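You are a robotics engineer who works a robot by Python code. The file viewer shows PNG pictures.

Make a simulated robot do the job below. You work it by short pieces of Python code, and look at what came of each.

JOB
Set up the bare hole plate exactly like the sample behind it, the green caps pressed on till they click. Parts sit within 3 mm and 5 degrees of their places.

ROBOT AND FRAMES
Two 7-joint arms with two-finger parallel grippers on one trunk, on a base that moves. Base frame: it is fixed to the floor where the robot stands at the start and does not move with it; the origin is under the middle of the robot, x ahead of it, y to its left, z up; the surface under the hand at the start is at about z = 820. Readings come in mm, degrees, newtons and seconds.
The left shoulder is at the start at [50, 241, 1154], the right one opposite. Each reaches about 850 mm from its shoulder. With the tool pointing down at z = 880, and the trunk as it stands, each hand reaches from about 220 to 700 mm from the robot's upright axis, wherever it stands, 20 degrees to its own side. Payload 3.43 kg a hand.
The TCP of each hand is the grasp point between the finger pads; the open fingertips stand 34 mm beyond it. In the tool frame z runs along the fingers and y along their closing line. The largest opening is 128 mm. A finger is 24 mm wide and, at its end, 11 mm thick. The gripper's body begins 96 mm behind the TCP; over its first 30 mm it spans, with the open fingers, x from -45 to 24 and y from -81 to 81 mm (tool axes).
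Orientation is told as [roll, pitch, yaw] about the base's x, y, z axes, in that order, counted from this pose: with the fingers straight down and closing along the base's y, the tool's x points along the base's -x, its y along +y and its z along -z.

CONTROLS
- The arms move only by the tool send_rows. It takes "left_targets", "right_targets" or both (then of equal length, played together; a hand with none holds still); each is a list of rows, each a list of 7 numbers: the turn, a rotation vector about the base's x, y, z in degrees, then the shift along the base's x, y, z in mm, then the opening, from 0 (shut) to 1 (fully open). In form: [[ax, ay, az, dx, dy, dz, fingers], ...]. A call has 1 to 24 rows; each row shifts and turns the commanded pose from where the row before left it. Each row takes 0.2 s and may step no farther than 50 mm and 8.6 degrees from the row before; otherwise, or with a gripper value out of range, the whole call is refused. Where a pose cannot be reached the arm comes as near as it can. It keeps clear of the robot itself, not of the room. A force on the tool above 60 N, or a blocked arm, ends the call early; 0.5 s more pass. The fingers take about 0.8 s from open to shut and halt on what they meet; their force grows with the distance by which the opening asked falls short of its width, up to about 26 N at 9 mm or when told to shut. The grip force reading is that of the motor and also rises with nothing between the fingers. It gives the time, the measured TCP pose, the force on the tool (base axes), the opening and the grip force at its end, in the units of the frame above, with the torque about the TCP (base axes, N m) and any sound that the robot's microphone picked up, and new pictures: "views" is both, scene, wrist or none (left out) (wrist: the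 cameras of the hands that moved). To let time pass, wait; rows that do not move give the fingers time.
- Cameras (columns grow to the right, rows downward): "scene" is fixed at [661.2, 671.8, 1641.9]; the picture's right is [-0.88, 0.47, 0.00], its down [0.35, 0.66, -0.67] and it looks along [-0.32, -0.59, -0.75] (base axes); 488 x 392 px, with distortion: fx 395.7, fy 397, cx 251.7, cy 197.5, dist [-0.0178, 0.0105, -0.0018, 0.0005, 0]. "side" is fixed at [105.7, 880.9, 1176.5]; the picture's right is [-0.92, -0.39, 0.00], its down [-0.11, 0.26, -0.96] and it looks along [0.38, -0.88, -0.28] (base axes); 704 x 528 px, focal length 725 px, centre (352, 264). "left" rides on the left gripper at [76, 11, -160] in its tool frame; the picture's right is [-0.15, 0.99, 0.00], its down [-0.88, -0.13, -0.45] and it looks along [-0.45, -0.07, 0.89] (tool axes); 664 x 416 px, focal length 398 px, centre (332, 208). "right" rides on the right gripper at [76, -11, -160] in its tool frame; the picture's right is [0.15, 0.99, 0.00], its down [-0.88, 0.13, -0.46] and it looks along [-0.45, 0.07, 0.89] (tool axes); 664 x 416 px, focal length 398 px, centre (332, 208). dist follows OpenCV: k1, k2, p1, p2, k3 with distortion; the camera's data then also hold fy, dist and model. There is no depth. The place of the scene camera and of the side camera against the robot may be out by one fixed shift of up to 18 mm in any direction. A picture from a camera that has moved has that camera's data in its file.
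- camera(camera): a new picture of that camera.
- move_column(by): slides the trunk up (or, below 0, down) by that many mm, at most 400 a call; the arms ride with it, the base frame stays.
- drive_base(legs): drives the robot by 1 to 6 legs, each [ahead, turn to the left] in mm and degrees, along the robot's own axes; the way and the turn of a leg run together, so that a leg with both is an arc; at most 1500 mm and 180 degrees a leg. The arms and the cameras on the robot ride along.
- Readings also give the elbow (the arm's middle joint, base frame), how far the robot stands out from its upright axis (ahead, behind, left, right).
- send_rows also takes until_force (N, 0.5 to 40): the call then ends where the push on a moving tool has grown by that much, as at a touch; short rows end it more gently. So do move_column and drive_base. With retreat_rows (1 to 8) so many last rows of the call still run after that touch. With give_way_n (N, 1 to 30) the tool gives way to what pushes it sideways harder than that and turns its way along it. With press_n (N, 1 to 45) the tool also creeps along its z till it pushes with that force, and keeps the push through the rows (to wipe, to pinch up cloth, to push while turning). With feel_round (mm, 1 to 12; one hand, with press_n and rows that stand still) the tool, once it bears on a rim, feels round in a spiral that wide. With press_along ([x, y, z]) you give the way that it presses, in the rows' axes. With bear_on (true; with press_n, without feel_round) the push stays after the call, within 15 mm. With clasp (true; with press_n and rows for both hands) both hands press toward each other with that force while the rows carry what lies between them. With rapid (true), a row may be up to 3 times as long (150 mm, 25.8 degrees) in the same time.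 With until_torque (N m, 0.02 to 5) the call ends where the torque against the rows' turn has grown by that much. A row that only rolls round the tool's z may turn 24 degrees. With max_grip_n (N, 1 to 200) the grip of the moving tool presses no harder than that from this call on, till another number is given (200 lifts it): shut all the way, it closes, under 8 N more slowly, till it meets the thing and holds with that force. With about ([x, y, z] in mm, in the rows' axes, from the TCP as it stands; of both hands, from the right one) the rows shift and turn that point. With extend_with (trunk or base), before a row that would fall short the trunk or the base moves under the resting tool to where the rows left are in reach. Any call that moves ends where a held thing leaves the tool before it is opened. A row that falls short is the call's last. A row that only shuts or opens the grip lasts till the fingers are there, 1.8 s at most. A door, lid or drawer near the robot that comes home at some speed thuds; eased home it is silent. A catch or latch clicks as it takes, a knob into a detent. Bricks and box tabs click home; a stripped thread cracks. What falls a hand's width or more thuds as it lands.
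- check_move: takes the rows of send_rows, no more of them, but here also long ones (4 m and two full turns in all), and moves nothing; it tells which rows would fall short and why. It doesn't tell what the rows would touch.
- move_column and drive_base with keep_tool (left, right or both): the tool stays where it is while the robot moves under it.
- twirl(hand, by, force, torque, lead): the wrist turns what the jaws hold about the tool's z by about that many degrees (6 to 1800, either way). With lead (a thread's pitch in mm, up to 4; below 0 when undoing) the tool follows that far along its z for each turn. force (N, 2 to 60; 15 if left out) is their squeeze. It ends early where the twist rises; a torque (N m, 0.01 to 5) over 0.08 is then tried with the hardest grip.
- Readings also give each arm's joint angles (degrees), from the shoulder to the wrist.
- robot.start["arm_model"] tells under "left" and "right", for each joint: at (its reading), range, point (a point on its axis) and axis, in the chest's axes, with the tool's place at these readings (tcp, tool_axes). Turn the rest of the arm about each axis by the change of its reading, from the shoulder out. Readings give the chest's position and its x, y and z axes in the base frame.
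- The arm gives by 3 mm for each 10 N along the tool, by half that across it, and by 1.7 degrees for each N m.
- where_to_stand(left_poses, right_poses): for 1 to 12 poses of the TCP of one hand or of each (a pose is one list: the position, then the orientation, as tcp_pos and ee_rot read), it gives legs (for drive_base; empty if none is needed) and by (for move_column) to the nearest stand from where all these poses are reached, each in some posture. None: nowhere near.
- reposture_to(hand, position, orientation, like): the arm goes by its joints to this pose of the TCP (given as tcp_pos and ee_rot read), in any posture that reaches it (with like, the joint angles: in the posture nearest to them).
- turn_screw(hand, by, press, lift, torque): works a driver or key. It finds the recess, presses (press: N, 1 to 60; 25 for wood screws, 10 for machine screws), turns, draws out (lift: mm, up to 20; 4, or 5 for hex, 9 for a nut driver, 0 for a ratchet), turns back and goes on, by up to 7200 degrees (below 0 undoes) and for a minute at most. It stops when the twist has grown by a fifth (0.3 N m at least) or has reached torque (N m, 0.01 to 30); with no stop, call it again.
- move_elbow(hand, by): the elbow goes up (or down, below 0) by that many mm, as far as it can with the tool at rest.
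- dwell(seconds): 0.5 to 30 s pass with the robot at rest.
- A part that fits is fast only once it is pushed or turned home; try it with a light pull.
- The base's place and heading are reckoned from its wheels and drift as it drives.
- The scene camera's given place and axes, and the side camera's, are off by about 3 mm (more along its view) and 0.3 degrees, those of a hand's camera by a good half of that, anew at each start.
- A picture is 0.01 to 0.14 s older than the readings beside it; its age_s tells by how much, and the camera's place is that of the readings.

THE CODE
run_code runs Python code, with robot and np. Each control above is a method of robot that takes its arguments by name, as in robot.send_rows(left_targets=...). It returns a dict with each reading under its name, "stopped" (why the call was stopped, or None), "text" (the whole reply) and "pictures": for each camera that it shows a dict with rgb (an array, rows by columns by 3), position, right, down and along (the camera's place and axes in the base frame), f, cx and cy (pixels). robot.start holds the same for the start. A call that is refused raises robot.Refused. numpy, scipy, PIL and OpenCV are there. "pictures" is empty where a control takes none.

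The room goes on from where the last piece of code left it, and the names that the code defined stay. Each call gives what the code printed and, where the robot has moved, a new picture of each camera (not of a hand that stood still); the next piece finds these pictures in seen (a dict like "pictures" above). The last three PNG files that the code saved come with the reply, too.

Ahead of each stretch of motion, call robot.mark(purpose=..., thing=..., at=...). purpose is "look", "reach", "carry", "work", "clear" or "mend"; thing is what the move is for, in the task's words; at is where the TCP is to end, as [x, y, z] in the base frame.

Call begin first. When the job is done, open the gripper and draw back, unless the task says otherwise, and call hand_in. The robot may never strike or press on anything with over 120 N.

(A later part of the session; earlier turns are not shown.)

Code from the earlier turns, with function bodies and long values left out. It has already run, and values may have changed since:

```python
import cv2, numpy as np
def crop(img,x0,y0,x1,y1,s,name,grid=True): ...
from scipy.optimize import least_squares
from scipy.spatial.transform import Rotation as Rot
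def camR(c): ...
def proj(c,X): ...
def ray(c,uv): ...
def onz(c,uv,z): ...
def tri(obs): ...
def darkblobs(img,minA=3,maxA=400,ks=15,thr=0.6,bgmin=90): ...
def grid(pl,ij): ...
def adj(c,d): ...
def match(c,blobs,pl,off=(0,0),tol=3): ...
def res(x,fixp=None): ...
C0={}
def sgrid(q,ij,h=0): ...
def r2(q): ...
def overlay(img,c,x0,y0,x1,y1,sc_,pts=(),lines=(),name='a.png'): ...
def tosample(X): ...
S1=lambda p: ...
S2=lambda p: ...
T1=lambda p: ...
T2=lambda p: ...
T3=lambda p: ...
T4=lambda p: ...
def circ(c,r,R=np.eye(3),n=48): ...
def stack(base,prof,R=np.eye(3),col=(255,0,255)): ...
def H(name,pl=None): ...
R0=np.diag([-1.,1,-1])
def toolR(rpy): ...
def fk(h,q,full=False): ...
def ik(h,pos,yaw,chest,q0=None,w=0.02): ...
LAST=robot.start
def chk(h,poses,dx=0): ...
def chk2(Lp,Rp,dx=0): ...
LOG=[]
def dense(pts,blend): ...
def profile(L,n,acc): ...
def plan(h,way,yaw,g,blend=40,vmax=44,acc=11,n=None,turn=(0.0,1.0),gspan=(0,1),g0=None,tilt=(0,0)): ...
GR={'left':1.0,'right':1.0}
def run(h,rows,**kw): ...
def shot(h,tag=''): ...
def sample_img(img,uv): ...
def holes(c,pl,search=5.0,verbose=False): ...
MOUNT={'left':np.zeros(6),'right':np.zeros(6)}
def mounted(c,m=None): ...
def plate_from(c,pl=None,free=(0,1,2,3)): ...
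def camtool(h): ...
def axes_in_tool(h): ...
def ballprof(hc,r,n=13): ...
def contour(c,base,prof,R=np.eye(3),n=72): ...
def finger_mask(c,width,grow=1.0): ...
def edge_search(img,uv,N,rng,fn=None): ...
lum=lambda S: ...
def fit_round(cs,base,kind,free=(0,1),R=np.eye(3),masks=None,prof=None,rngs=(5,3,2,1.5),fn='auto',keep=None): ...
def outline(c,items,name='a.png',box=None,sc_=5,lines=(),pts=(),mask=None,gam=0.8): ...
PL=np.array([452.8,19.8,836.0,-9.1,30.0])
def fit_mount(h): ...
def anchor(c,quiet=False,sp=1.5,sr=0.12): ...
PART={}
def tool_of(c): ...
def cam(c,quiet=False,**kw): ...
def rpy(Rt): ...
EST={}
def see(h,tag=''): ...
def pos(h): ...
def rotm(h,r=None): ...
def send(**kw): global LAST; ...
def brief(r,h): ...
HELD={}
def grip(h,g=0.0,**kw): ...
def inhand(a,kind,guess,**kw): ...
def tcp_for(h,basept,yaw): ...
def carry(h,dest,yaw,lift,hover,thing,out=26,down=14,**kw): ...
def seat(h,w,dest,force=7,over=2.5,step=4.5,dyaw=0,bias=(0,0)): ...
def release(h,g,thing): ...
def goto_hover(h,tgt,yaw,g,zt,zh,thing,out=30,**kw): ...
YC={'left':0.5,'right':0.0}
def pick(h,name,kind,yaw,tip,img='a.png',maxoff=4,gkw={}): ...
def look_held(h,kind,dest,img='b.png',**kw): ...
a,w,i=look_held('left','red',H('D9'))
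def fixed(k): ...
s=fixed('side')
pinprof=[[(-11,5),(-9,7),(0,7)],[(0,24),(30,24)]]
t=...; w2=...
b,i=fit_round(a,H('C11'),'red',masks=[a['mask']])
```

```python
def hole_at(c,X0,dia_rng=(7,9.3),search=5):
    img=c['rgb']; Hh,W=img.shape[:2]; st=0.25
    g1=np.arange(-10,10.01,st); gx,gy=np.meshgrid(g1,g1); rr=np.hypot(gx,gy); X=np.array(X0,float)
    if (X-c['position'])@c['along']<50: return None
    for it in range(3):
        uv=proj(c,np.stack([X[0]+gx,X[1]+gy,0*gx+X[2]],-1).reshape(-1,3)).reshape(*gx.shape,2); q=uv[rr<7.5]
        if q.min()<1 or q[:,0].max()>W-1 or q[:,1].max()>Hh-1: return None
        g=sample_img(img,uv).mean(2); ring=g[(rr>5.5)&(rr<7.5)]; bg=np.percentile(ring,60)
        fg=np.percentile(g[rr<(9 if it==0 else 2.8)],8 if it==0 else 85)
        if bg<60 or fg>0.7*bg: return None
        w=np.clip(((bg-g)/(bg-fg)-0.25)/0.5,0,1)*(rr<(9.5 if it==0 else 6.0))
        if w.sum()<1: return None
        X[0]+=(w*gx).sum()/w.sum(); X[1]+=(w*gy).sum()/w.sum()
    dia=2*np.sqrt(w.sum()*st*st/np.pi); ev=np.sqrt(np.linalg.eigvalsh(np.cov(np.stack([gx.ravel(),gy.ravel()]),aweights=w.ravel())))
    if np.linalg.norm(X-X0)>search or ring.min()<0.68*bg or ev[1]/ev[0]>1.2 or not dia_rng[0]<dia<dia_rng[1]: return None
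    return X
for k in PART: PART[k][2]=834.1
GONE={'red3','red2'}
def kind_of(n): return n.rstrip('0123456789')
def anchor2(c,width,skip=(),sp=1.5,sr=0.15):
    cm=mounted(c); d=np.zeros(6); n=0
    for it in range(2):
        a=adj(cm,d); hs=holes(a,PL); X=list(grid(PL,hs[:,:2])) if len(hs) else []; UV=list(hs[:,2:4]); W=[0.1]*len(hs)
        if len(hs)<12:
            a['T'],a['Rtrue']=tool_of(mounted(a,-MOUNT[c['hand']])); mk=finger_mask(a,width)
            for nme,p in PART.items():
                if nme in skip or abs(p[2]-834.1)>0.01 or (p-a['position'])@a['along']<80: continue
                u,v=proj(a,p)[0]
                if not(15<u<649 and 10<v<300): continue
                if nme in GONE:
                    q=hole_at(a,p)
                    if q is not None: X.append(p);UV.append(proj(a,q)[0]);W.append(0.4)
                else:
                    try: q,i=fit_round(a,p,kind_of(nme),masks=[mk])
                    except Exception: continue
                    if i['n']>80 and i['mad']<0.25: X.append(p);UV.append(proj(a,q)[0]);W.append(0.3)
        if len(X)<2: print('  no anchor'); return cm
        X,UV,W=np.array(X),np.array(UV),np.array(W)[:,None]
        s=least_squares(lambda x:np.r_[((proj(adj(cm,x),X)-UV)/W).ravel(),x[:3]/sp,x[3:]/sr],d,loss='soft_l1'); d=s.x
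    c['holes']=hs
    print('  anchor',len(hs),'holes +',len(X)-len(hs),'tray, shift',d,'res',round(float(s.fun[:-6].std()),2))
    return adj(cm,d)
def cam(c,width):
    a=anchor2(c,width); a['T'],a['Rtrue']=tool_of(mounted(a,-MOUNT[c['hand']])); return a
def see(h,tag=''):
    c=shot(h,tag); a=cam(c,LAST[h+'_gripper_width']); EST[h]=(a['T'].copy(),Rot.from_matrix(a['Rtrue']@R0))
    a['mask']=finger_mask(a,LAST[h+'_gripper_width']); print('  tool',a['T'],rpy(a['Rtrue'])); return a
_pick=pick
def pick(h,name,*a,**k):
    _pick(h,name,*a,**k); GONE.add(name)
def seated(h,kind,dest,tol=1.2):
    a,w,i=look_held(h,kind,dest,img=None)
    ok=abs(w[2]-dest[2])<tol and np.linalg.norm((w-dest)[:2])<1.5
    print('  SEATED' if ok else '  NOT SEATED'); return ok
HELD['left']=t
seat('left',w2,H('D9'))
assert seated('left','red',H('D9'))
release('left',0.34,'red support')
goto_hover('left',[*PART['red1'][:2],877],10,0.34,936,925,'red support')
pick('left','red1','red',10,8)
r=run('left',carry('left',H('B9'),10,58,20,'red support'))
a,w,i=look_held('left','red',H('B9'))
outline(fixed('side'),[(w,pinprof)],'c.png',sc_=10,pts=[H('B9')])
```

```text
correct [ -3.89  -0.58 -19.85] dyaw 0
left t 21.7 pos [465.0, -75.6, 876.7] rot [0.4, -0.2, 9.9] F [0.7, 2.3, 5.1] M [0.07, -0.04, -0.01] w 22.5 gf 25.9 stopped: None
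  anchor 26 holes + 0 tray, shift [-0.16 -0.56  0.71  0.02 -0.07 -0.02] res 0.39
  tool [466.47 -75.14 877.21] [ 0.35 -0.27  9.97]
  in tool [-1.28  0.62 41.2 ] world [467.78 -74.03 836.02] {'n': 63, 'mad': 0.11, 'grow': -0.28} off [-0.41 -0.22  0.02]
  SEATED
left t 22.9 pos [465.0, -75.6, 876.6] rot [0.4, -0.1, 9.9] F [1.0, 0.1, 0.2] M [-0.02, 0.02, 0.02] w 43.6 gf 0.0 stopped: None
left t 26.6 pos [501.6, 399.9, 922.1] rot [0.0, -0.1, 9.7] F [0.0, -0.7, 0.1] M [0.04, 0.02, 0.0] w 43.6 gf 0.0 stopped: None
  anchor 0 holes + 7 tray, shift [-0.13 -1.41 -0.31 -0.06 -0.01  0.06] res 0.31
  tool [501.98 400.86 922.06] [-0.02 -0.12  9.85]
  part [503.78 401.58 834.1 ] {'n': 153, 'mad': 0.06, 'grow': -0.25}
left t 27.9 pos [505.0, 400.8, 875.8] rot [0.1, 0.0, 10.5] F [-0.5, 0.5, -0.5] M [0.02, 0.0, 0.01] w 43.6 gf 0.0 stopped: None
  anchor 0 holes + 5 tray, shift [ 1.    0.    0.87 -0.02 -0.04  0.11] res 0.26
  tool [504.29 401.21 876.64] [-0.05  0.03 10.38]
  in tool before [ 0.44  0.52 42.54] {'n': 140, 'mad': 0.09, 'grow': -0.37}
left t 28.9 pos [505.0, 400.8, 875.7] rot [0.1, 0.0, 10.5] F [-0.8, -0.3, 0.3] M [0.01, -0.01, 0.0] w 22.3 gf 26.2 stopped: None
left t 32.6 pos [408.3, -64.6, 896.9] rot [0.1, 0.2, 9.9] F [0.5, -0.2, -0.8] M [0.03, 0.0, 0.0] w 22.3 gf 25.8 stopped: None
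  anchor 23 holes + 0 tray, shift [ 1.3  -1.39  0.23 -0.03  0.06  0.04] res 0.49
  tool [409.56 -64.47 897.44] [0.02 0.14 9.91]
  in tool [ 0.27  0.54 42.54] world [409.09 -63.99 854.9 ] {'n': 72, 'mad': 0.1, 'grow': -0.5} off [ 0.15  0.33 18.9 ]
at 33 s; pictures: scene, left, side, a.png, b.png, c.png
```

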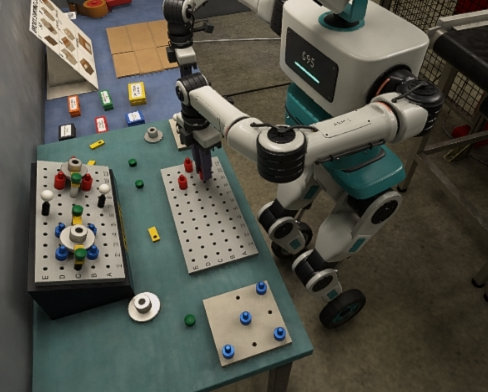

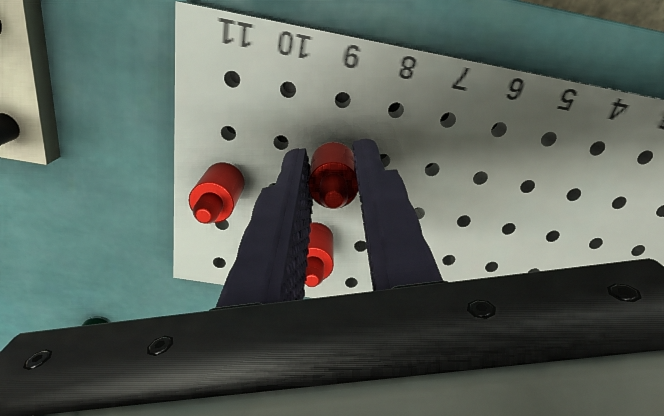

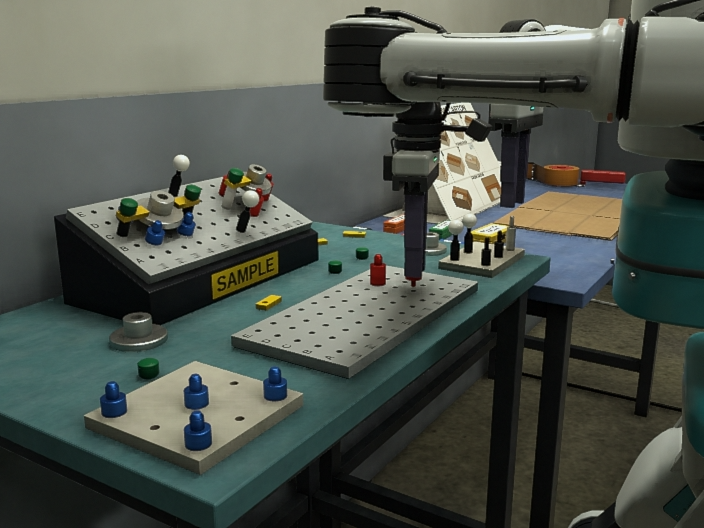

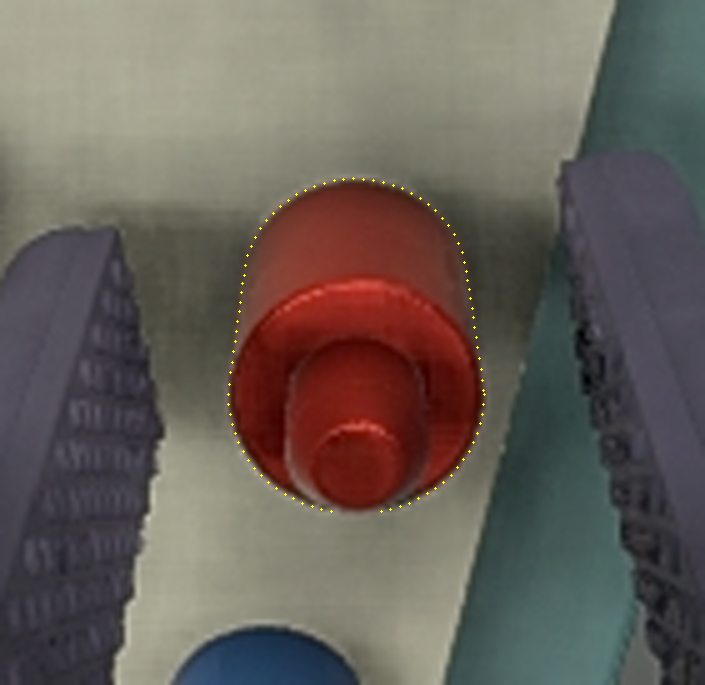

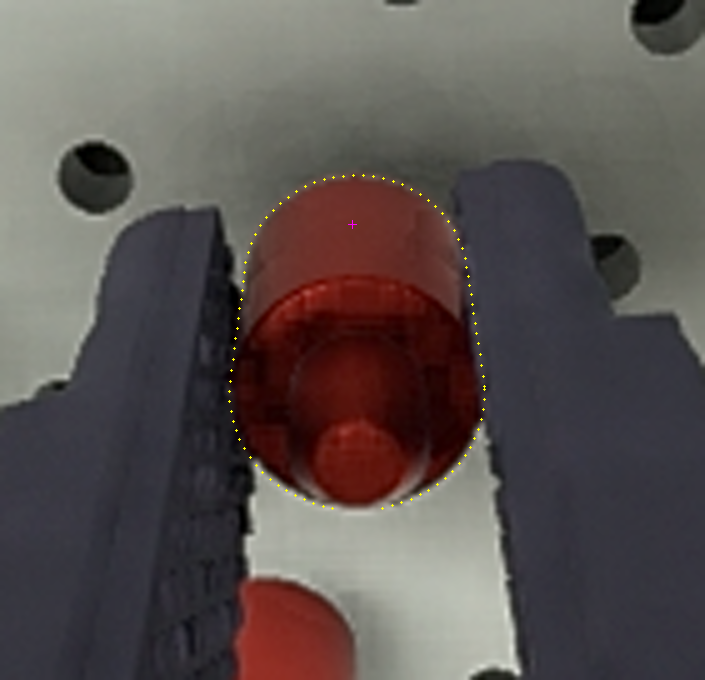

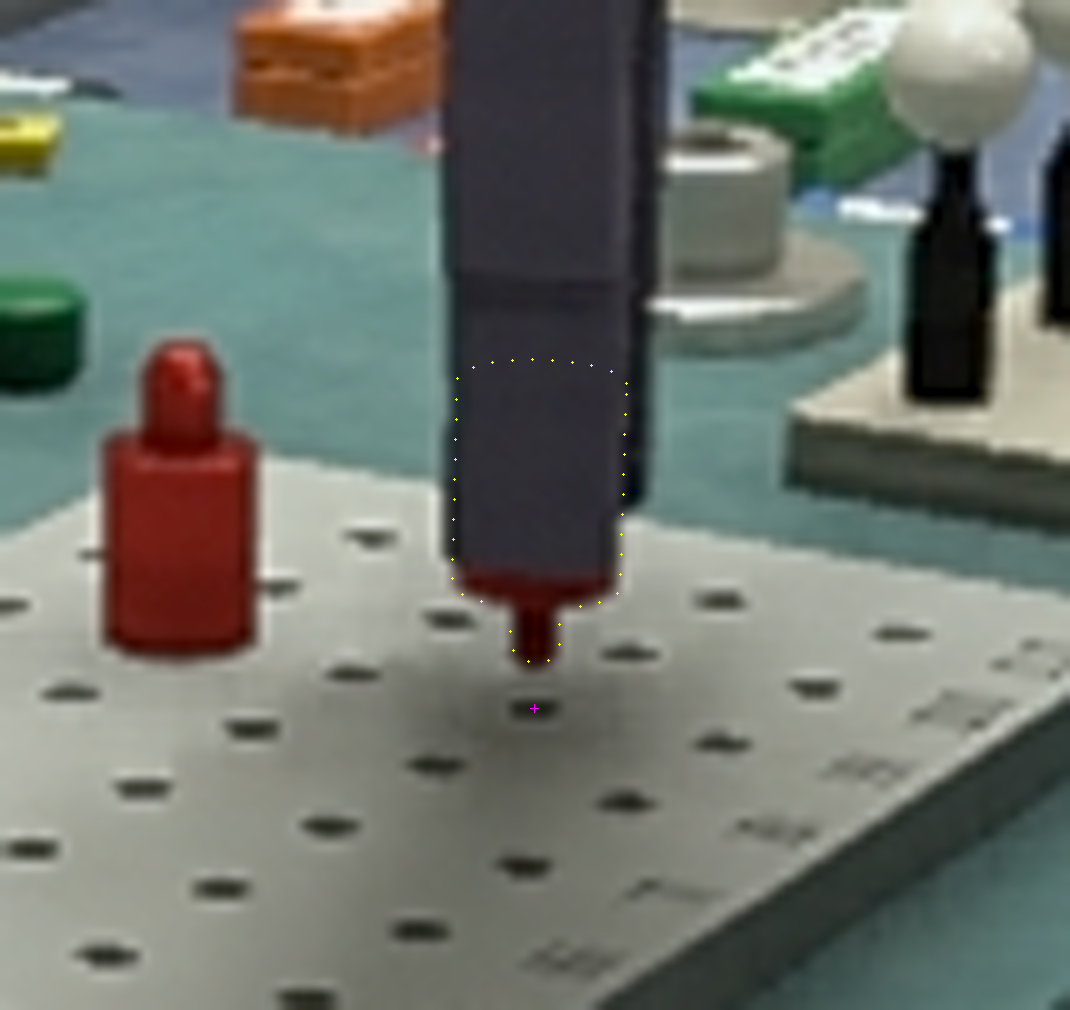

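```python
seat('left',w,H('B9'))
assert seated('left','red',H('B9'))
release('left',0.34,'red support')
goto_hover('left',[*PART['blue4'][:2],873],10,0.34,936,915,'blue support')
pick('left','blue4','blue',10,5)
r=run('left',carry('left',H('D4'),10,46,20,'blue support'))
a,w,i=look_held('left','blue',H('D4'))
pinprofb=[[(-11,5),(-9,7),(0,7)],[(0,24),(16,24)]]
outline(fixed('side'),[(w,pinprofb)],'c.png',sc_=10,pts=[H('D4')]);
```

```text
correct [ -0.15  -0.33 -18.9 ] dyaw 0
left t 33.9 pos [408.1, -65.9, 878.5] rot [0.1, 0.2, 9.9] F [-0.6, 1.2, 2.3] M [0.04, 0.0, 0.01] w 22.3 gf 26.3 stopped: None
  anchor 17 holes + 0 tray, shift [-0.03 -0.4   1.04  0.03  0.02  0.08] res 0.55
  tool [409.76 -65.36 878.86] [0.02 0.13 9.91]
  in tool [ 0.36  0.65 42.54] world [409.2  -64.79 836.32] {'n': 56, 'mad': 0.1, 'grow': -0.39} off [ 0.26 -0.47  0.32]
  SEATED
left t 35.0 pos [407.6, -66.3, 878.3] rot [0.1, 0.2, 9.9] F [0.3, 0.7, -0.3] M [0.01, -0.01, -0.01] w 43.9 gf 0.1 stopped: None
left t 38.3 pos [429.6, 300.8, 912.1] rot [0.1, 0.2, 9.9] F [0.0, -0.8, -0.4] M [-0.01, 0.04, -0.03] w 43.9 gf 0.0 stopped: None
  anchor 15 holes + 0 tray, shift [-1.17  0.06 -0.3   0.06 -0.01  0.06] res 0.25
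  tool [430.83 301.59 913.54] [-0.   0.2  9.9]
  part [432.19 301.66 834.1 ] {'n': 139, 'mad': 0.07, 'grow': -0.18}
left t 39.7 pos [431.0, 300.9, 872.7] rot [0.2, 0.2, 9.9] F [0.6, 0.1, 0.0] M [0.02, -0.01, 0.05] w 43.9 gf 0.0 stopped: None
  anchor 9 holes + 3 tray, shift [ 0.1  -0.71  1.23  0.02  0.06  0.1 ] res 0.26
  tool [432.02 301.37 873.48] [0.04 0.19 9.92]
  in tool before [-0.31  0.21 39.38] {'n': 147, 'mad': 0.08, 'grow': -0.24}
left t 40.6 pos [430.9, 300.9, 872.5] rot [0.1, 0.1, 9.9] F [-0.3, 0.0, 0.5] M [-0.01, -0.03, 0.03] w 22.7 gf 25.9 stopped: None
left t 43.0 pos [490.7, 74.5, 893.3] rot [0.0, -0.2, 10.1] F [0.0, -0.4, -0.9] M [0.0, 0.03, -0.03] w 22.7 gf 25.7 stopped: None
  anchor 25 holes + 0 tray, shift [ 0.57 -0.31  1.45  0.06 -0.02  0.06] res 0.31
  tool [492.2   74.94 894.48] [-0.03 -0.24  9.97]
  in tool [-0.57  0.48 39.38] world [492.84  75.52 855.11] {'n': 78, 'mad': 0.1, 'grow': -0.4} off [ 0.93  1.22 19.11]
at 43 s; pictures: scene, left, side, a.png, b.png, c.png
```

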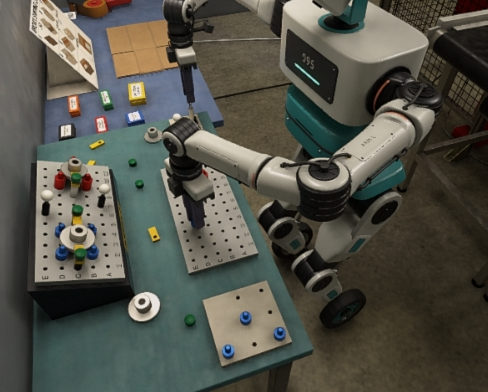

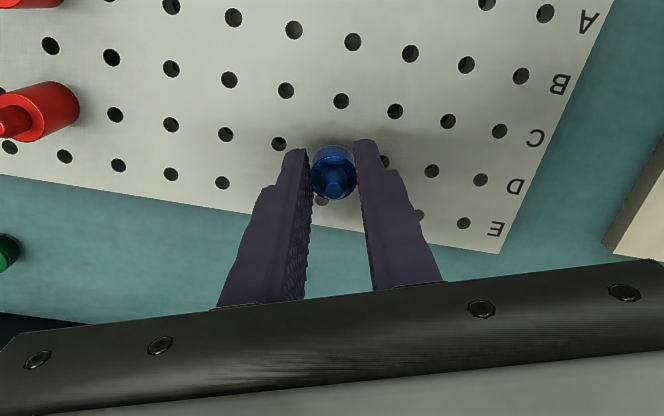

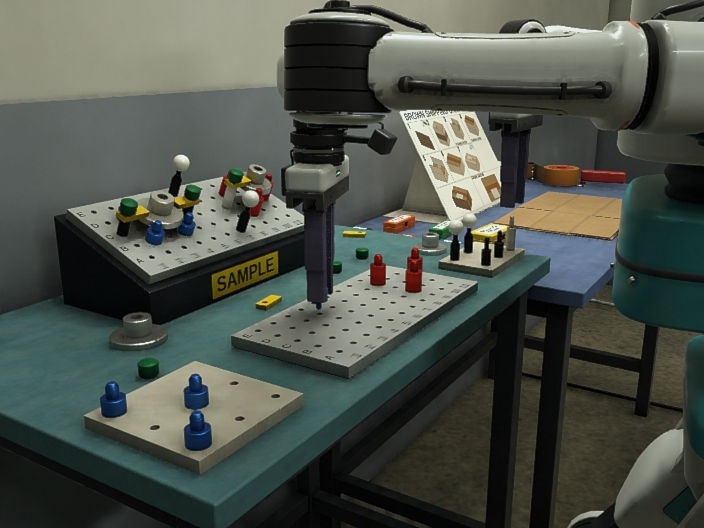

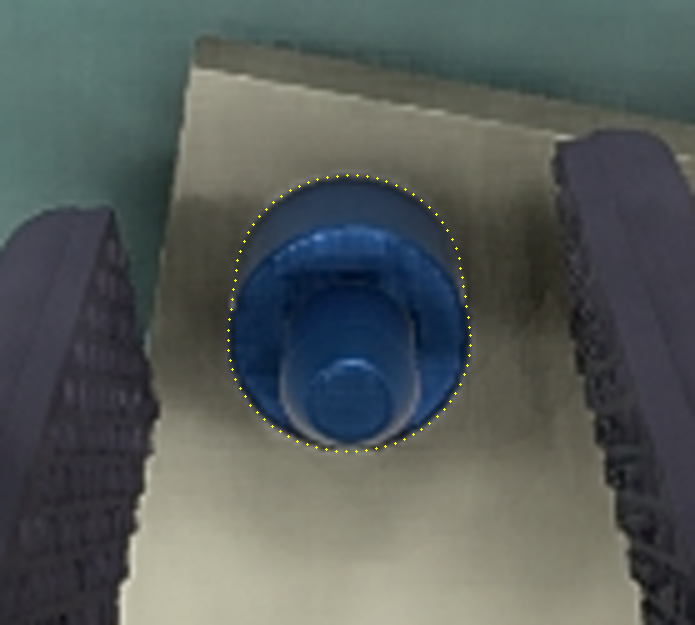

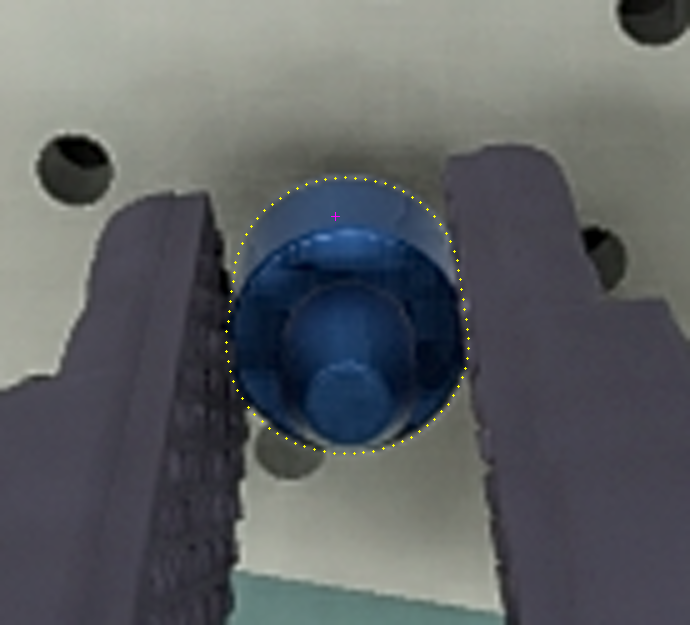

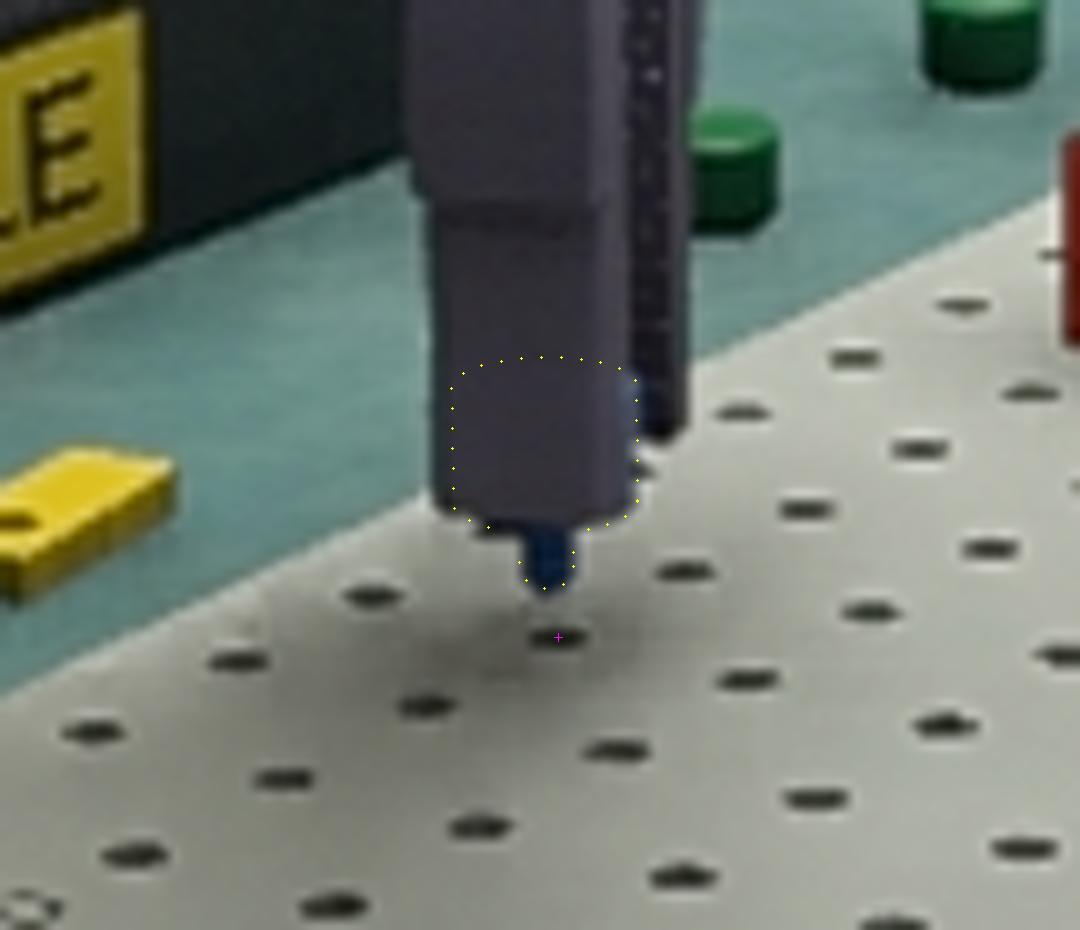

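```python
seat('left',w,H('D4'),bias=(0,0.3))
assert seated('left','blue',H('D4'))
release('left',0.34,'blue support')
goto_hover('left',[*PART['blue2'][:2],873],10,0.34,925,916,'blue support')
pick('left','blue2','blue',10,5)
r=run('left',carry('left',H('B4'),10,50,20,'blue support'))
a,w,i=look_held('left','blue',H('B4'))
outline(fixed('side'),[(w,pinprofb)],'c.png',sc_=8,pts=[H('B4')]);
```

```text
correct [ -0.93  -0.92 -19.11] dyaw 0
left t 44.3 pos [489.9, 73.6, 875.0] rot [0.0, -0.2, 10.0] F [-0.4, 0.6, 5.3] M [-0.04, 0.03, 0.0] w 22.7 gf 26.3 stopped: None
  anchor 25 holes + 0 tray, shift [-0.2  -0.64  0.38 -0.04  0.08  0.  ] res 0.35
  tool [491.17  73.89 875.27] [-0.03 -0.29  9.93]
  in tool [-0.42  0.59 39.38] world [491.68  74.56 835.9 ] {'n': 68, 'mad': 0.09, 'grow': -0.17} off [-0.23  0.26 -0.1 ]
  SEATED
left t 45.5 pos [489.9, 73.7, 874.9] rot [0.0, -0.2, 10.0] F [-0.5, -0.1, -0.3] M [0.02, -0.01, 0.0] w 43.6 gf 0.1 stopped: None
left t 48.2 pos [493.6, 347.6, 912.6] rot [0.0, -0.1, 10.0] F [0.8, 0.5, 0.0] M [0.02, 0.0, 0.01] w 43.6 gf 0.1 stopped: None
  anchor 4 holes + 4 tray, shift [ 0.25 -0.03  1.17 -0.04  0.05  0.09] res 0.25
  tool [494.93 347.58 913.91] [-0.04 -0.18  9.9 ]
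  part [495.17 347.24 834.1 ] {'n': 139, 'mad': 0.06, 'grow': -0.19}
left t 49.4 pos [494.3, 344.9, 872.6] rot [0.3, 0.3, 10.3] F [0.2, -0.8, -0.4] M [0.05, 0.02, -0.03] w 43.6 gf 0.1 stopped: None
  anchor 0 holes + 4 tray, shift [ 1.18 -0.21  1.49 -0.03 -0.03  0.16] res 0.33
  tool [495.08 346.08 873.55] [ 0.26  0.22 10.4 ]
  in tool before [-0.48  0.99 39.46] {'n': 140, 'mad': 0.07, 'grow': -0.22}
left t 50.4 pos [494.0, 345.1, 872.7] rot [0.2, 0.2, 10.2] F [-1.1, -0.5, -0.1] M [0.0, 0.03, 0.0] w 22.3 gf 26.3 stopped: None
left t 53.0 pos [431.7, 82.0, 893.4] rot [-0.3, 0.0, 10.0] F [1.8, -0.2, -0.4] M [0.0, -0.01, 0.02] w 22.3 gf 25.7 stopped: None
  anchor 27 holes + 0 tray, shift [ 0.42  0.32 -0.08  0.12  0.05  0.05] res 0.32
  tool [432.55  81.89 895.6 ] [-0.27  0.06  9.98]
  in tool [-0.73  0.49 39.46] world [433.17  82.31 856.15] {'n': 67, 'mad': 0.07, 'grow': -0.37} off [ 0.51 -1.48 20.15]
at 53 s; pictures: scene, left, side, a.png, b.png, c.png
```

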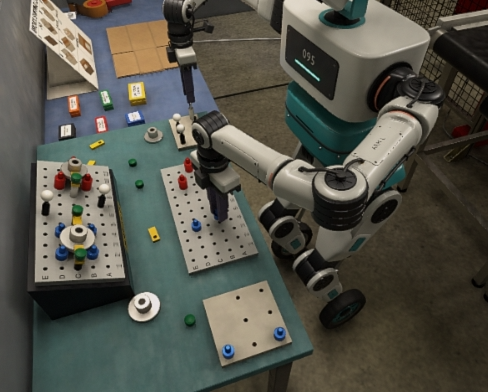

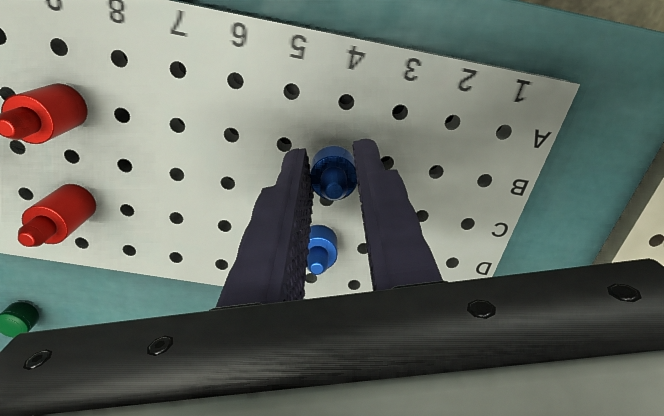

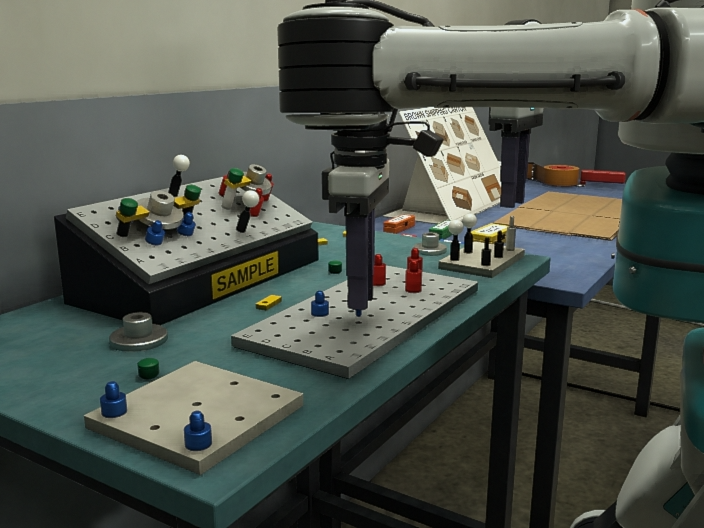

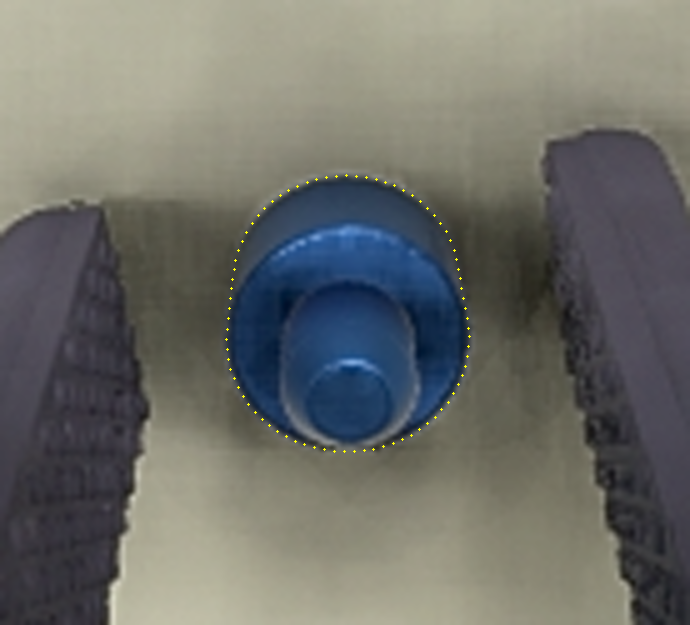

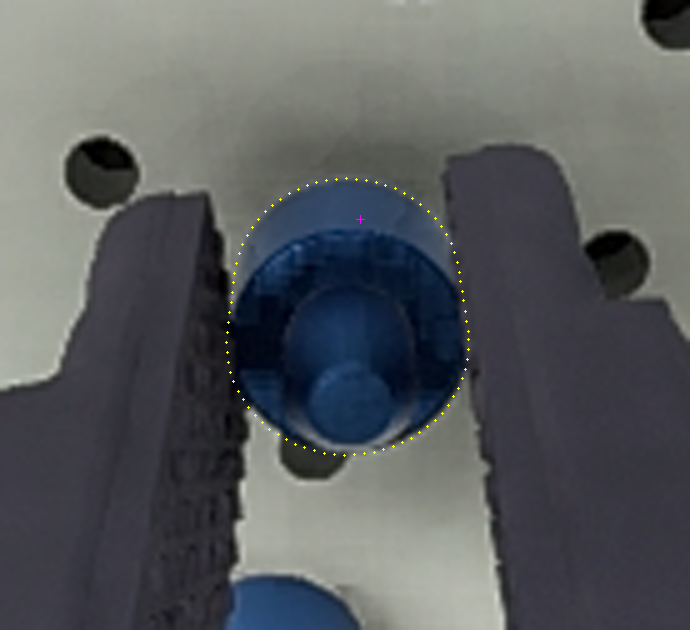

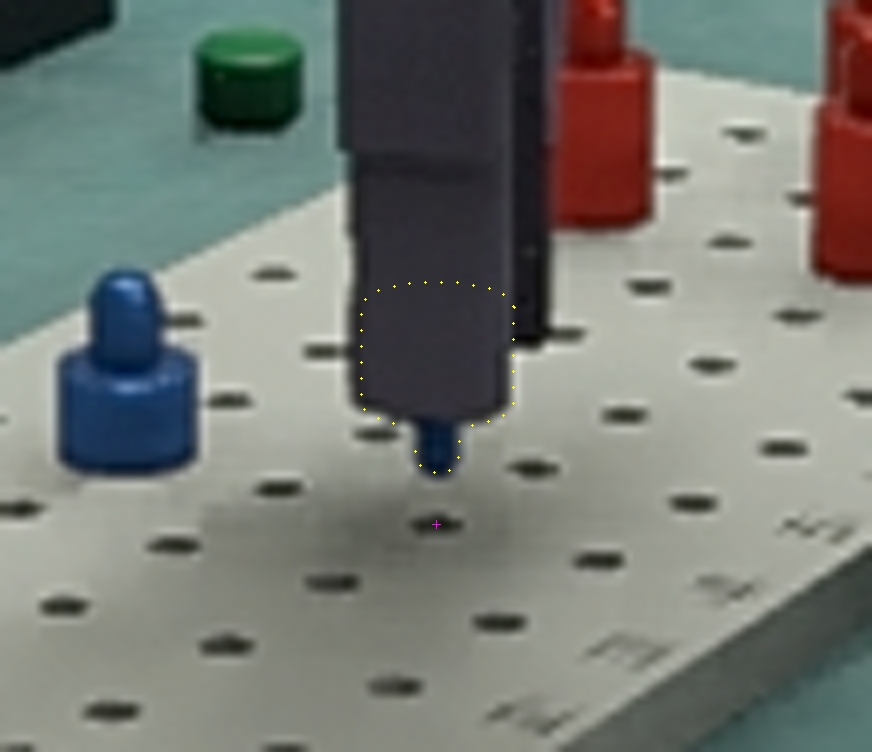

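```python
seat('left',w,H('B4'),bias=(0,0.3))
assert seated('left','blue',H('B4'))
release('left',0.34,'blue support')
goto_hover('left',[*PART['blue1'][:2],873],10,0.34,925,916,'blue support')
pick('left','blue1','blue',10,5)
r=run('left',carry('left',H('D2'),10,48,20,'blue support'))
a,w,i=look_held('left','blue',H('D2'))
outline(fixed('side'),[(w,pinprofb)],'c.png',sc_=8,pts=[H('D2')]);
```

```text
correct [ -0.51   1.78 -20.15] dyaw 0
left t 54.4 pos [431.4, 84.8, 886.4] rot [-0.3, 0.0, 9.9] F [-0.6, 0.0, 0.7] M [0.01, -0.03, 0.0] w 22.3 gf 26.0 stopped: stopped in row 4 (left hand): the force on the tool changed by as much as was asked; the commanded pose now lies on the row's line, as far along as the tool got
    stopped in row 4 (left hand): the force on the tool changed by as much as was asked; the commanded pose now lies on the row's line, as far along as the tool got
  anchor 26 holes + 0 tray, shift [ 1.12 -0.42  0.63  0.02  0.01  0.09] res 0.32
  tool [432.89  85.01 887.68] [-0.3   0.01  9.93]
  in tool [-0.71  0.66 39.46] world [433.5   85.57 848.22] {'n': 69, 'mad': 0.13, 'grow': -0.45} off [ 0.83  1.78 12.22]
  NOT SEATED
Traceback (most recent call last):
  File "code30", line 3, in <module>
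    assert seated('left','blue',H('B4'))
           ~~~~~~^^^^^^^^^^^^^^^^^^^^^^^
AssertionError
at 54 s; pictures: scene, left, side
```

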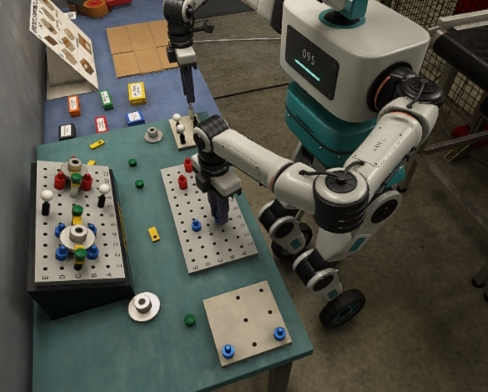

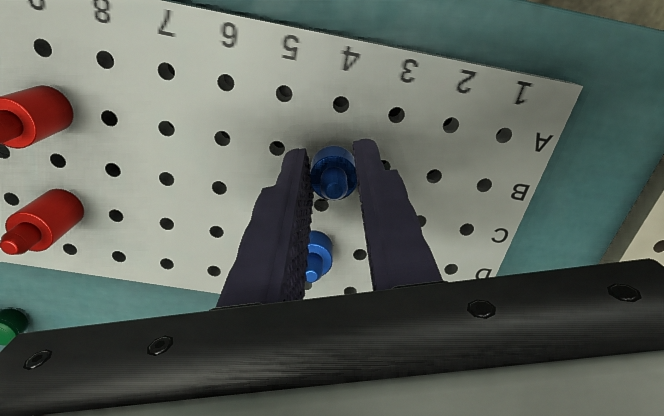

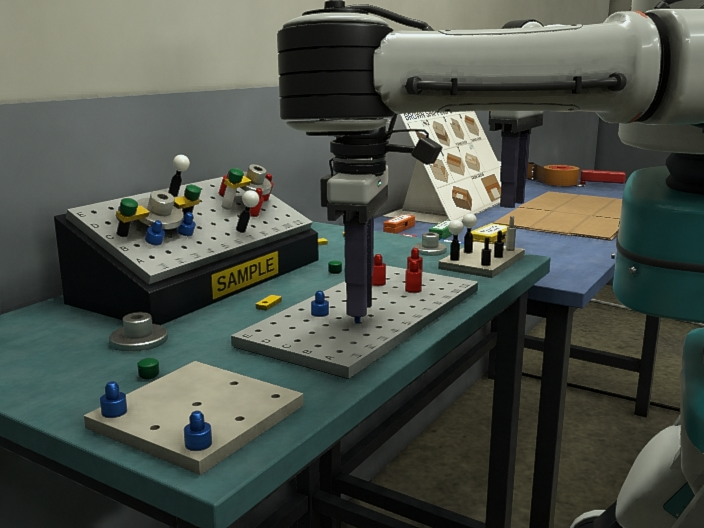

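```python
robot.mark(purpose='carry',thing='blue support',at=list(np.round(tcp_for('left',H('B4'),10),1)))
g=0
run('left',[[0,0,0,-0.5,-1.0,-0.3,g],[0,0,0,-0.2,-0.3,-1.0,g],[0,0,0,0,0,-2.0,g],[0,0,0,0,0,-3.5,g],[0,0,0,0,0,-4,g],[0,0,0,0,0,-3.5,g]],until_force=9)
seated('left','blue',H('B4'))
```

```text
left t 55.8 pos [430.0, 84.3, 874.7] rot [-0.2, 0.0, 9.9] F [-0.4, 0.5, 6.7] M [0.05, 0.07, 0.02] w 22.3 gf 25.7 stopped: None
  anchor 26 holes + 0 tray, shift [-0.21 -0.14  0.39 -0.02 -0.08  0.07] res 0.38
  tool [431.76  83.69 875.74] [-0.23  0.    9.94]
  in tool [-0.67  0.6  39.46] world [432.34  84.25 836.28] {'n': 65, 'mad': 0.1, 'grow': -0.24} off [-0.33  0.46  0.28]
  SEATED
at 56 s; pictures: scene, left, side
```

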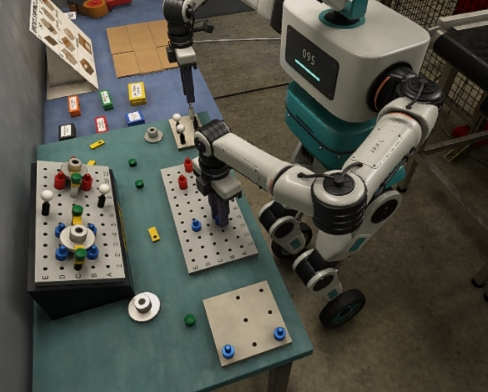

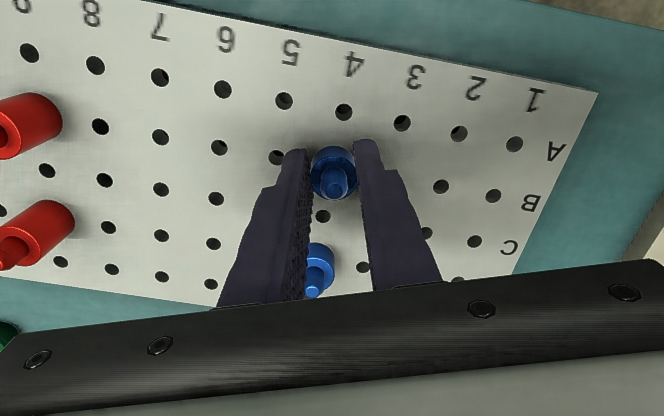

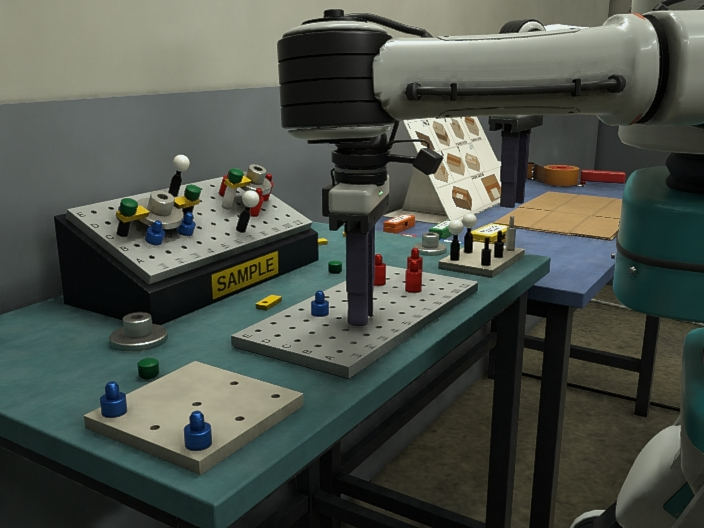

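```python
cmd=np.array(robot.start['left_tcp_pos']); 
for kw,r in LOG:
    if 'left_targets' not in kw: continue
    rows=np.array(kw['left_targets']); cmd=cmd+rows[:,3:6].sum(0)
    f,Rf=fk('left',r['left_joint angles']); f=np.array(r['chest axes']).T@f+r['chest position']
    print(len(rows),'sum',rows[:,3:6].sum(0),'cmd',cmd,'read-cmd',np.array(r['left_tcp_pos'])-cmd,'fk-cmd',f-cmd,r['left_joint angles'],r['chest position'],bool(r['stopped']))
```

```text
11 sum [ 107.5   64.6 -171.6] cmd [486. 293. 930.] read-cmd [-3.4  0.3  0.9] fk-cmd [-2.22 -0.32 -0.79] [94.5, 53.6, -94.0, 95.9, -87.2, 89.6, -127.9] [-0.2, 0.4, 1153.3] False
5 sum [  1.7    0.54 -53.81] cmd [487.7  293.54 876.19] read-cmd [ 0.1  -0.54 -0.49] fk-cmd [-1.01  0.19 -1.28] [90.1, 52.9, -97.6, 94.7, -90.4, 82.7, -128.3] [0.0, 0.7, 1152.6] False
1 sum [0. 0. 0.] cmd [487.7  293.54 876.19] read-cmd [-1.8  -0.74 -1.19] fk-cmd [-1.7  -0.07 -1.19] [90.1, 53.3, -97.6, 95.5, -90.9, 82.3, -127.8] [-0.1, 0.6, 1152.6] False
15 sum [ -56.82 -422.     23.8 ] cmd [ 430.88 -128.47  899.99] read-cmd [-0.28 -0.83 -0.69] fk-cmd [-0.67 -0.07 -1.31] [91.5, -11.4, -95.2, 66.9, -86.2, 85.5, -91.9] [0.2, 0.1, 1150.8] False
6 sum [ -0.83   0.39 -24.39] cmd [ 430.05 -128.08  875.6 ] read-cmd [-0.95 -0.42  2.3 ] fk-cmd [-1.16 -1.06  1.55] [89.4, -11.6, -96.8, 66.7, -87.6, 83.5, -91.8] [-0.3, 0.2, 1150.9] False
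1 sum [0. 0. 0.] cmd [ 430.05 -128.08  875.6 ] read-cmd [-0.95 -0.42  2.3 ] fk-cmd [-1.31 -0.89  1.17] [89.4, -11.6, -96.8, 66.7, -87.5, 83.6, -91.9] [0.2, 0.0, 1150.8] False
16 sum [ 10.62 484.61  46.33] cmd [440.68 356.53 921.93] read-cmd [-1.48 -0.13  0.87] fk-cmd [-2.08 -0.25  0.  ] [93.1, 67.4, -92.8, 104.1, -88.7, 89.8, -133.0] [-1.0, 0.1, 1152.3] False
5 sum [  0.37  -1.11 -47.19] cmd [441.05 355.42 874.74] read-cmd [-2.85  1.48 -0.44] fk-cmd [-2.92  0.41 -0.64] [89.7, 66.9, -97.3, 103.8, -91.8, 82.9, -133.2] [-0.2, 0.4, 1152.3] False
1 sum [0. 0. 0.] cmd [441.05 355.42 874.74] read-cmd [-2.94  0.98 -0.14] fk-cmd [-2.37  0.18  0.12] [89.8, 66.9, -97.3, 104.1, -92.2, 82.9, -132.8] [-0.2, 0.3, 1152.3] False
15 sum [  28.31 -430.34   21.98] cmd [469.36 -74.92 896.72] read-cmd [0.04 1.42 0.28] fk-cmd [-0.08  1.07 -1.55] [91.0, -3.4, -94.9, 68.9, -87.4, 86.0, -98.0] [0.2, 0.8, 1148.9] False
5 sum [ -3.89  -0.58 -22.35] cmd [465.47 -75.5  874.37] read-cmd [-0.47 -0.1   2.33] fk-cmd [-0.45  0.95  1.19] [89.2, -3.5, -96.2, 69.5, -88.8, 84.3, -97.0] [-0.1, 0.9, 1149.0] False
1 sum [0. 0. 0.] cmd [465.47 -75.5  874.37] read-cmd [-0.47 -0.1   2.23] fk-cmd [-0.22  0.71  1.72] [89.3, -3.5, -96.2, 69.5, -88.7, 84.3, -97.1] [0.1, 0.8, 1148.9] False
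16 sum [ 37.34 476.77  47.79] cmd [502.81 401.27 922.16] read-cmd [-1.21 -1.37 -0.06] fk-cmd [-1.67 -1.63 -1.68] [93.4, 60.9, -93.2, 84.5, -88.4, 89.9, -146.6] [-0.1, -1.3, 1147.4] False
5 sum [  1.89   0.23 -45.96] cmd [504.7 401.5 876.2] read-cmd [ 0.3 -0.7 -0.4] fk-cmd [-1.19 -2.   -0.24] [88.6, 60.0, -95.3, 83.2, -90.0, 83.6, -146.4] [-0.0, -1.5, 1152.2] False
1 sum [0. 0. 0.] cmd [504.7 401.5 876.2] read-cmd [ 0.3 -0.7 -0.5] fk-cmd [-1.19 -2.   -0.24] [88.6, 60.0, -95.3, 83.2, -90.0, 83.6, -146.4] [-0.0, -1.5, 1152.2] False
16 sum [ -94.83 -465.95   21.9 ] cmd [409.87 -64.45 898.1 ] read-cmd [-1.57 -0.15 -1.2 ] fk-cmd [-0.9   1.14 -1.55] [90.7, 1.9, -94.1, 86.4, -88.9, 86.0, -85.6] [0.2, 1.1, 1150.9] False
5 sum [ -0.15  -0.33 -21.39] cmd [409.72 -64.78 876.7 ] read-cmd [-1.62 -1.12  1.8 ] fk-cmd [-1.04  0.59  0.53] [88.9, 1.5, -95.6, 85.8, -90.5, 84.4, -85.7] [0.0, 1.3, 1151.0] False
1 sum [0. 0. 0.] cmd [409.72 -64.78 876.7 ] read-cmd [-2.12 -1.52  1.6 ] fk-cmd [-1.06  0.44 -0.26] [88.9, 1.5, -95.7, 85.9, -90.6, 84.3, -85.6] [0.2, 1.1, 1150.9] False
14 sum [ 22.41 367.02  36.14] cmd [432.13 302.25 912.84] read-cmd [-2.53 -1.45 -0.74] fk-cmd [-1.78 -0.9  -0.18] [93.6, 62.4, -94.4, 109.3, -88.7, 88.4, -123.2] [0.1, -0.2, 1148.5] False
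5 sum [  1.45  -0.43 -40.44] cmd [433.58 301.82 872.4 ] read-cmd [-2.58 -0.92  0.3 ] fk-cmd [-2.74 -1.42 -0.12] [89.0, 61.8, -96.2, 108.6, -92.5, 83.6, -123.1] [0.1, -0.2, 1148.5] False
1 sum [0. 0. 0.] cmd [433.58 301.82 872.4 ] read-cmd [-2.69 -0.92  0.1 ] fk-cmd [-2.51 -0.46 -0.23] [88.9, 62.0, -96.1, 108.7, -92.7, 83.5, -123.1] [0.1, -0.2, 1148.5] False
10 sum [  59.68 -227.61   21.9 ] cmd [493.27  74.21 894.31] read-cmd [-2.57  0.29 -1.01] fk-cmd [-1.81  0.21 -0.04] [91.5, 21.6, -95.2, 86.7, -88.5, 85.4, -105.1] [0.6, 0.1, 1147.6] False
5 sum [ -0.93  -0.92 -21.61] cmd [492.34  73.28 872.7 ] read-cmd [-2.44  0.32  2.3 ] fk-cmd [-1.5   0.52  2.53] [89.7, 21.4, -96.2, 86.5, -90.1, 83.6, -104.9] [0.3, 0.1, 1147.7] False
1 sum [0. 0. 0.] cmd [492.34  73.28 872.7 ] read-cmd [-2.44  0.42  2.2 ] fk-cmd [-1.81  0.25  2.13] [89.7, 21.4, -96.2, 86.6, -90.1, 83.6, -104.9] [0.6, 0.1, 1147.5] False
11 sum [  3.95 273.41  40.73] cmd [496.28 346.69 913.42] read-cmd [-2.68  0.91 -0.82] fk-cmd [-1.78  0.09 -0.74] [93.9, 58.0, -95.6, 91.1, -88.0, 87.6, -137.2] [0.9, -0.3, 1149.8] False
5 sum [  0.33  -0.84 -40.81] cmd [496.61 345.85 872.61] read-cmd [-2.31 -0.95 -0.01] fk-cmd [-1.32 -0.51  0.09] [89.6, 57.1, -96.8, 90.2, -90.3, 83.2, -136.5] [1.1, -0.3, 1149.8] False
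1 sum [0. 0. 0.] cmd [496.61 345.85 872.61] read-cmd [-2.61 -0.75  0.09] fk-cmd [-1.59 -0.46  0.19] [89.6, 57.2, -96.8, 90.3, -90.3, 83.1, -136.5] [0.9, -0.3, 1149.8] False
11 sum [ -62.8  -262.87   21.9 ] cmd [433.81  82.99 894.51] read-cmd [-2.11 -0.99 -1.11] fk-cmd [-1.52 -1.    1.06] [89.9, 27.4, -94.6, 102.2, -91.0, 85.2, -95.2] [0.4, 0.5, 1157.7] False
6 sum [ -0.51   1.78 -22.64] cmd [433.3   84.76 871.87] read-cmd [-1.9   0.04 14.53] fk-cmd [-1.25  0.34 15.68] [89.1, 27.9, -95.1, 102.4, -91.9, 84.5, -95.5] [0.3, 0.4, 1157.7] True
6 sum [ -0.7  -1.3 -14.3] cmd [432.6   83.46 857.57] read-cmd [-2.6   0.84 17.13] fk-cmd [-1.07  0.52 18.32] [87.9, 27.6, -95.8, 102.1, -93.2, 83.5, -95.2] [0.1, 0.4, 1157.8] False
at 56 s; pictures: none, as the robot has not moved
```

```python
def carry(h,dest,yaw,lift,hover,thing,out=26,down=18,short=1.0,**kw):
    p=pos(h); e=tcp_for(h,dest,yaw); zt=max(p[2]+lift,e[2]+hover+down)
    robot.mark(purpose='carry',thing=thing,at=list(np.round(e,1)))
    u=(e-p)[:2]/np.linalg.norm((e-p)[:2]); e[:2]-=short*u
    up=zt-p[2]; dn=zt-e[2]-hover
    return plan(h,[[p[0],p[1],zt],[e[0],e[1],zt],e+[0,0,hover]],yaw,GR[h],blend=[(up-out,70),(70,dn-4)],turn=kw.pop('turn',(0.2,0.85)),**kw)
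release('left',0.34,'blue support')
goto_hover('left',[*PART['blue1'][:2],873],10,0.34,925,916,'blue support')
pick('left','blue1','blue',10,5)
r=run('left',carry('left',H('D2'),10,48,18,'blue support'))
a,w,i=look_held('left','blue',H('D2'))
outline(fixed('side'),[(w,pinprofb)],'c.png',sc_=8,pts=[H('D2')]);
```

```text
left t 57.0 pos [430.0, 84.3, 874.7] rot [-0.3, 0.0, 9.9] F [0.4, 1.0, 0.0] M [0.0, -0.02, -0.02] w 43.5 gf 0.1 stopped: None
left t 60.0 pos [558.1, 392.3, 913.1] rot [-0.2, -0.1, 9.9] F [-0.1, -0.6, 0.7] M [-0.01, 0.01, 0.01] w 43.5 gf 0.2 stopped: None
  anchor 0 holes + 3 tray, shift [ 0.26 -0.42  0.55 -0.02 -0.01  0.04] res 0.2
  tool [558.53 393.64 913.44] [-0.15 -0.12  9.8 ]
  part [558.2  392.83 834.1 ] {'n': 141, 'mad': 0.07, 'grow': -0.23}
left t 61.5 pos [557.8, 390.8, 872.6] rot [0.2, 0.4, 10.0] F [0.3, 0.5, -0.3] M [0.03, -0.01, 0.0] w 43.5 gf 0.0 stopped: None
  anchor 0 holes + 3 tray, shift [ 0.14 -0.12  0.28 -0.01  0.    0.  ] res 0.16
  tool [557.52 391.85 873.07] [0.26 0.27 9.86]
  in tool before [-1.03  0.7  38.97] {'n': 140, 'mad': 0.07, 'grow': -0.22}
left t 62.4 pos [557.8, 390.9, 872.3] rot [0.2, 0.3, 9.8] F [-0.5, -0.1, 0.0] M [-0.02, 0.01, -0.01] w 22.4 gf 26.2 stopped: None
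left t 65.0 pos [497.6, 132.5, 891.2] rot [0.2, -0.2, 10.3] F [0.1, 0.5, -0.8] M [0.03, 0.02, 0.01] w 22.4 gf 25.9 stopped: None
  anchor 17 holes + 0 tray, shift [ 1.43 -0.1   0.7  -0.01 -0.    0.06] res 0.24
  tool [499.37 133.45 892.3 ] [ 0.19 -0.25 10.4 ]
  in tool [-1.27  0.5  38.97] world [500.67 134.33 853.34] {'n': 76, 'mad': 0.1, 'grow': -0.39} off [-0.73  0.79 17.34]
at 65 s; pictures: scene, left, side, a.png, b.png, c.png
```

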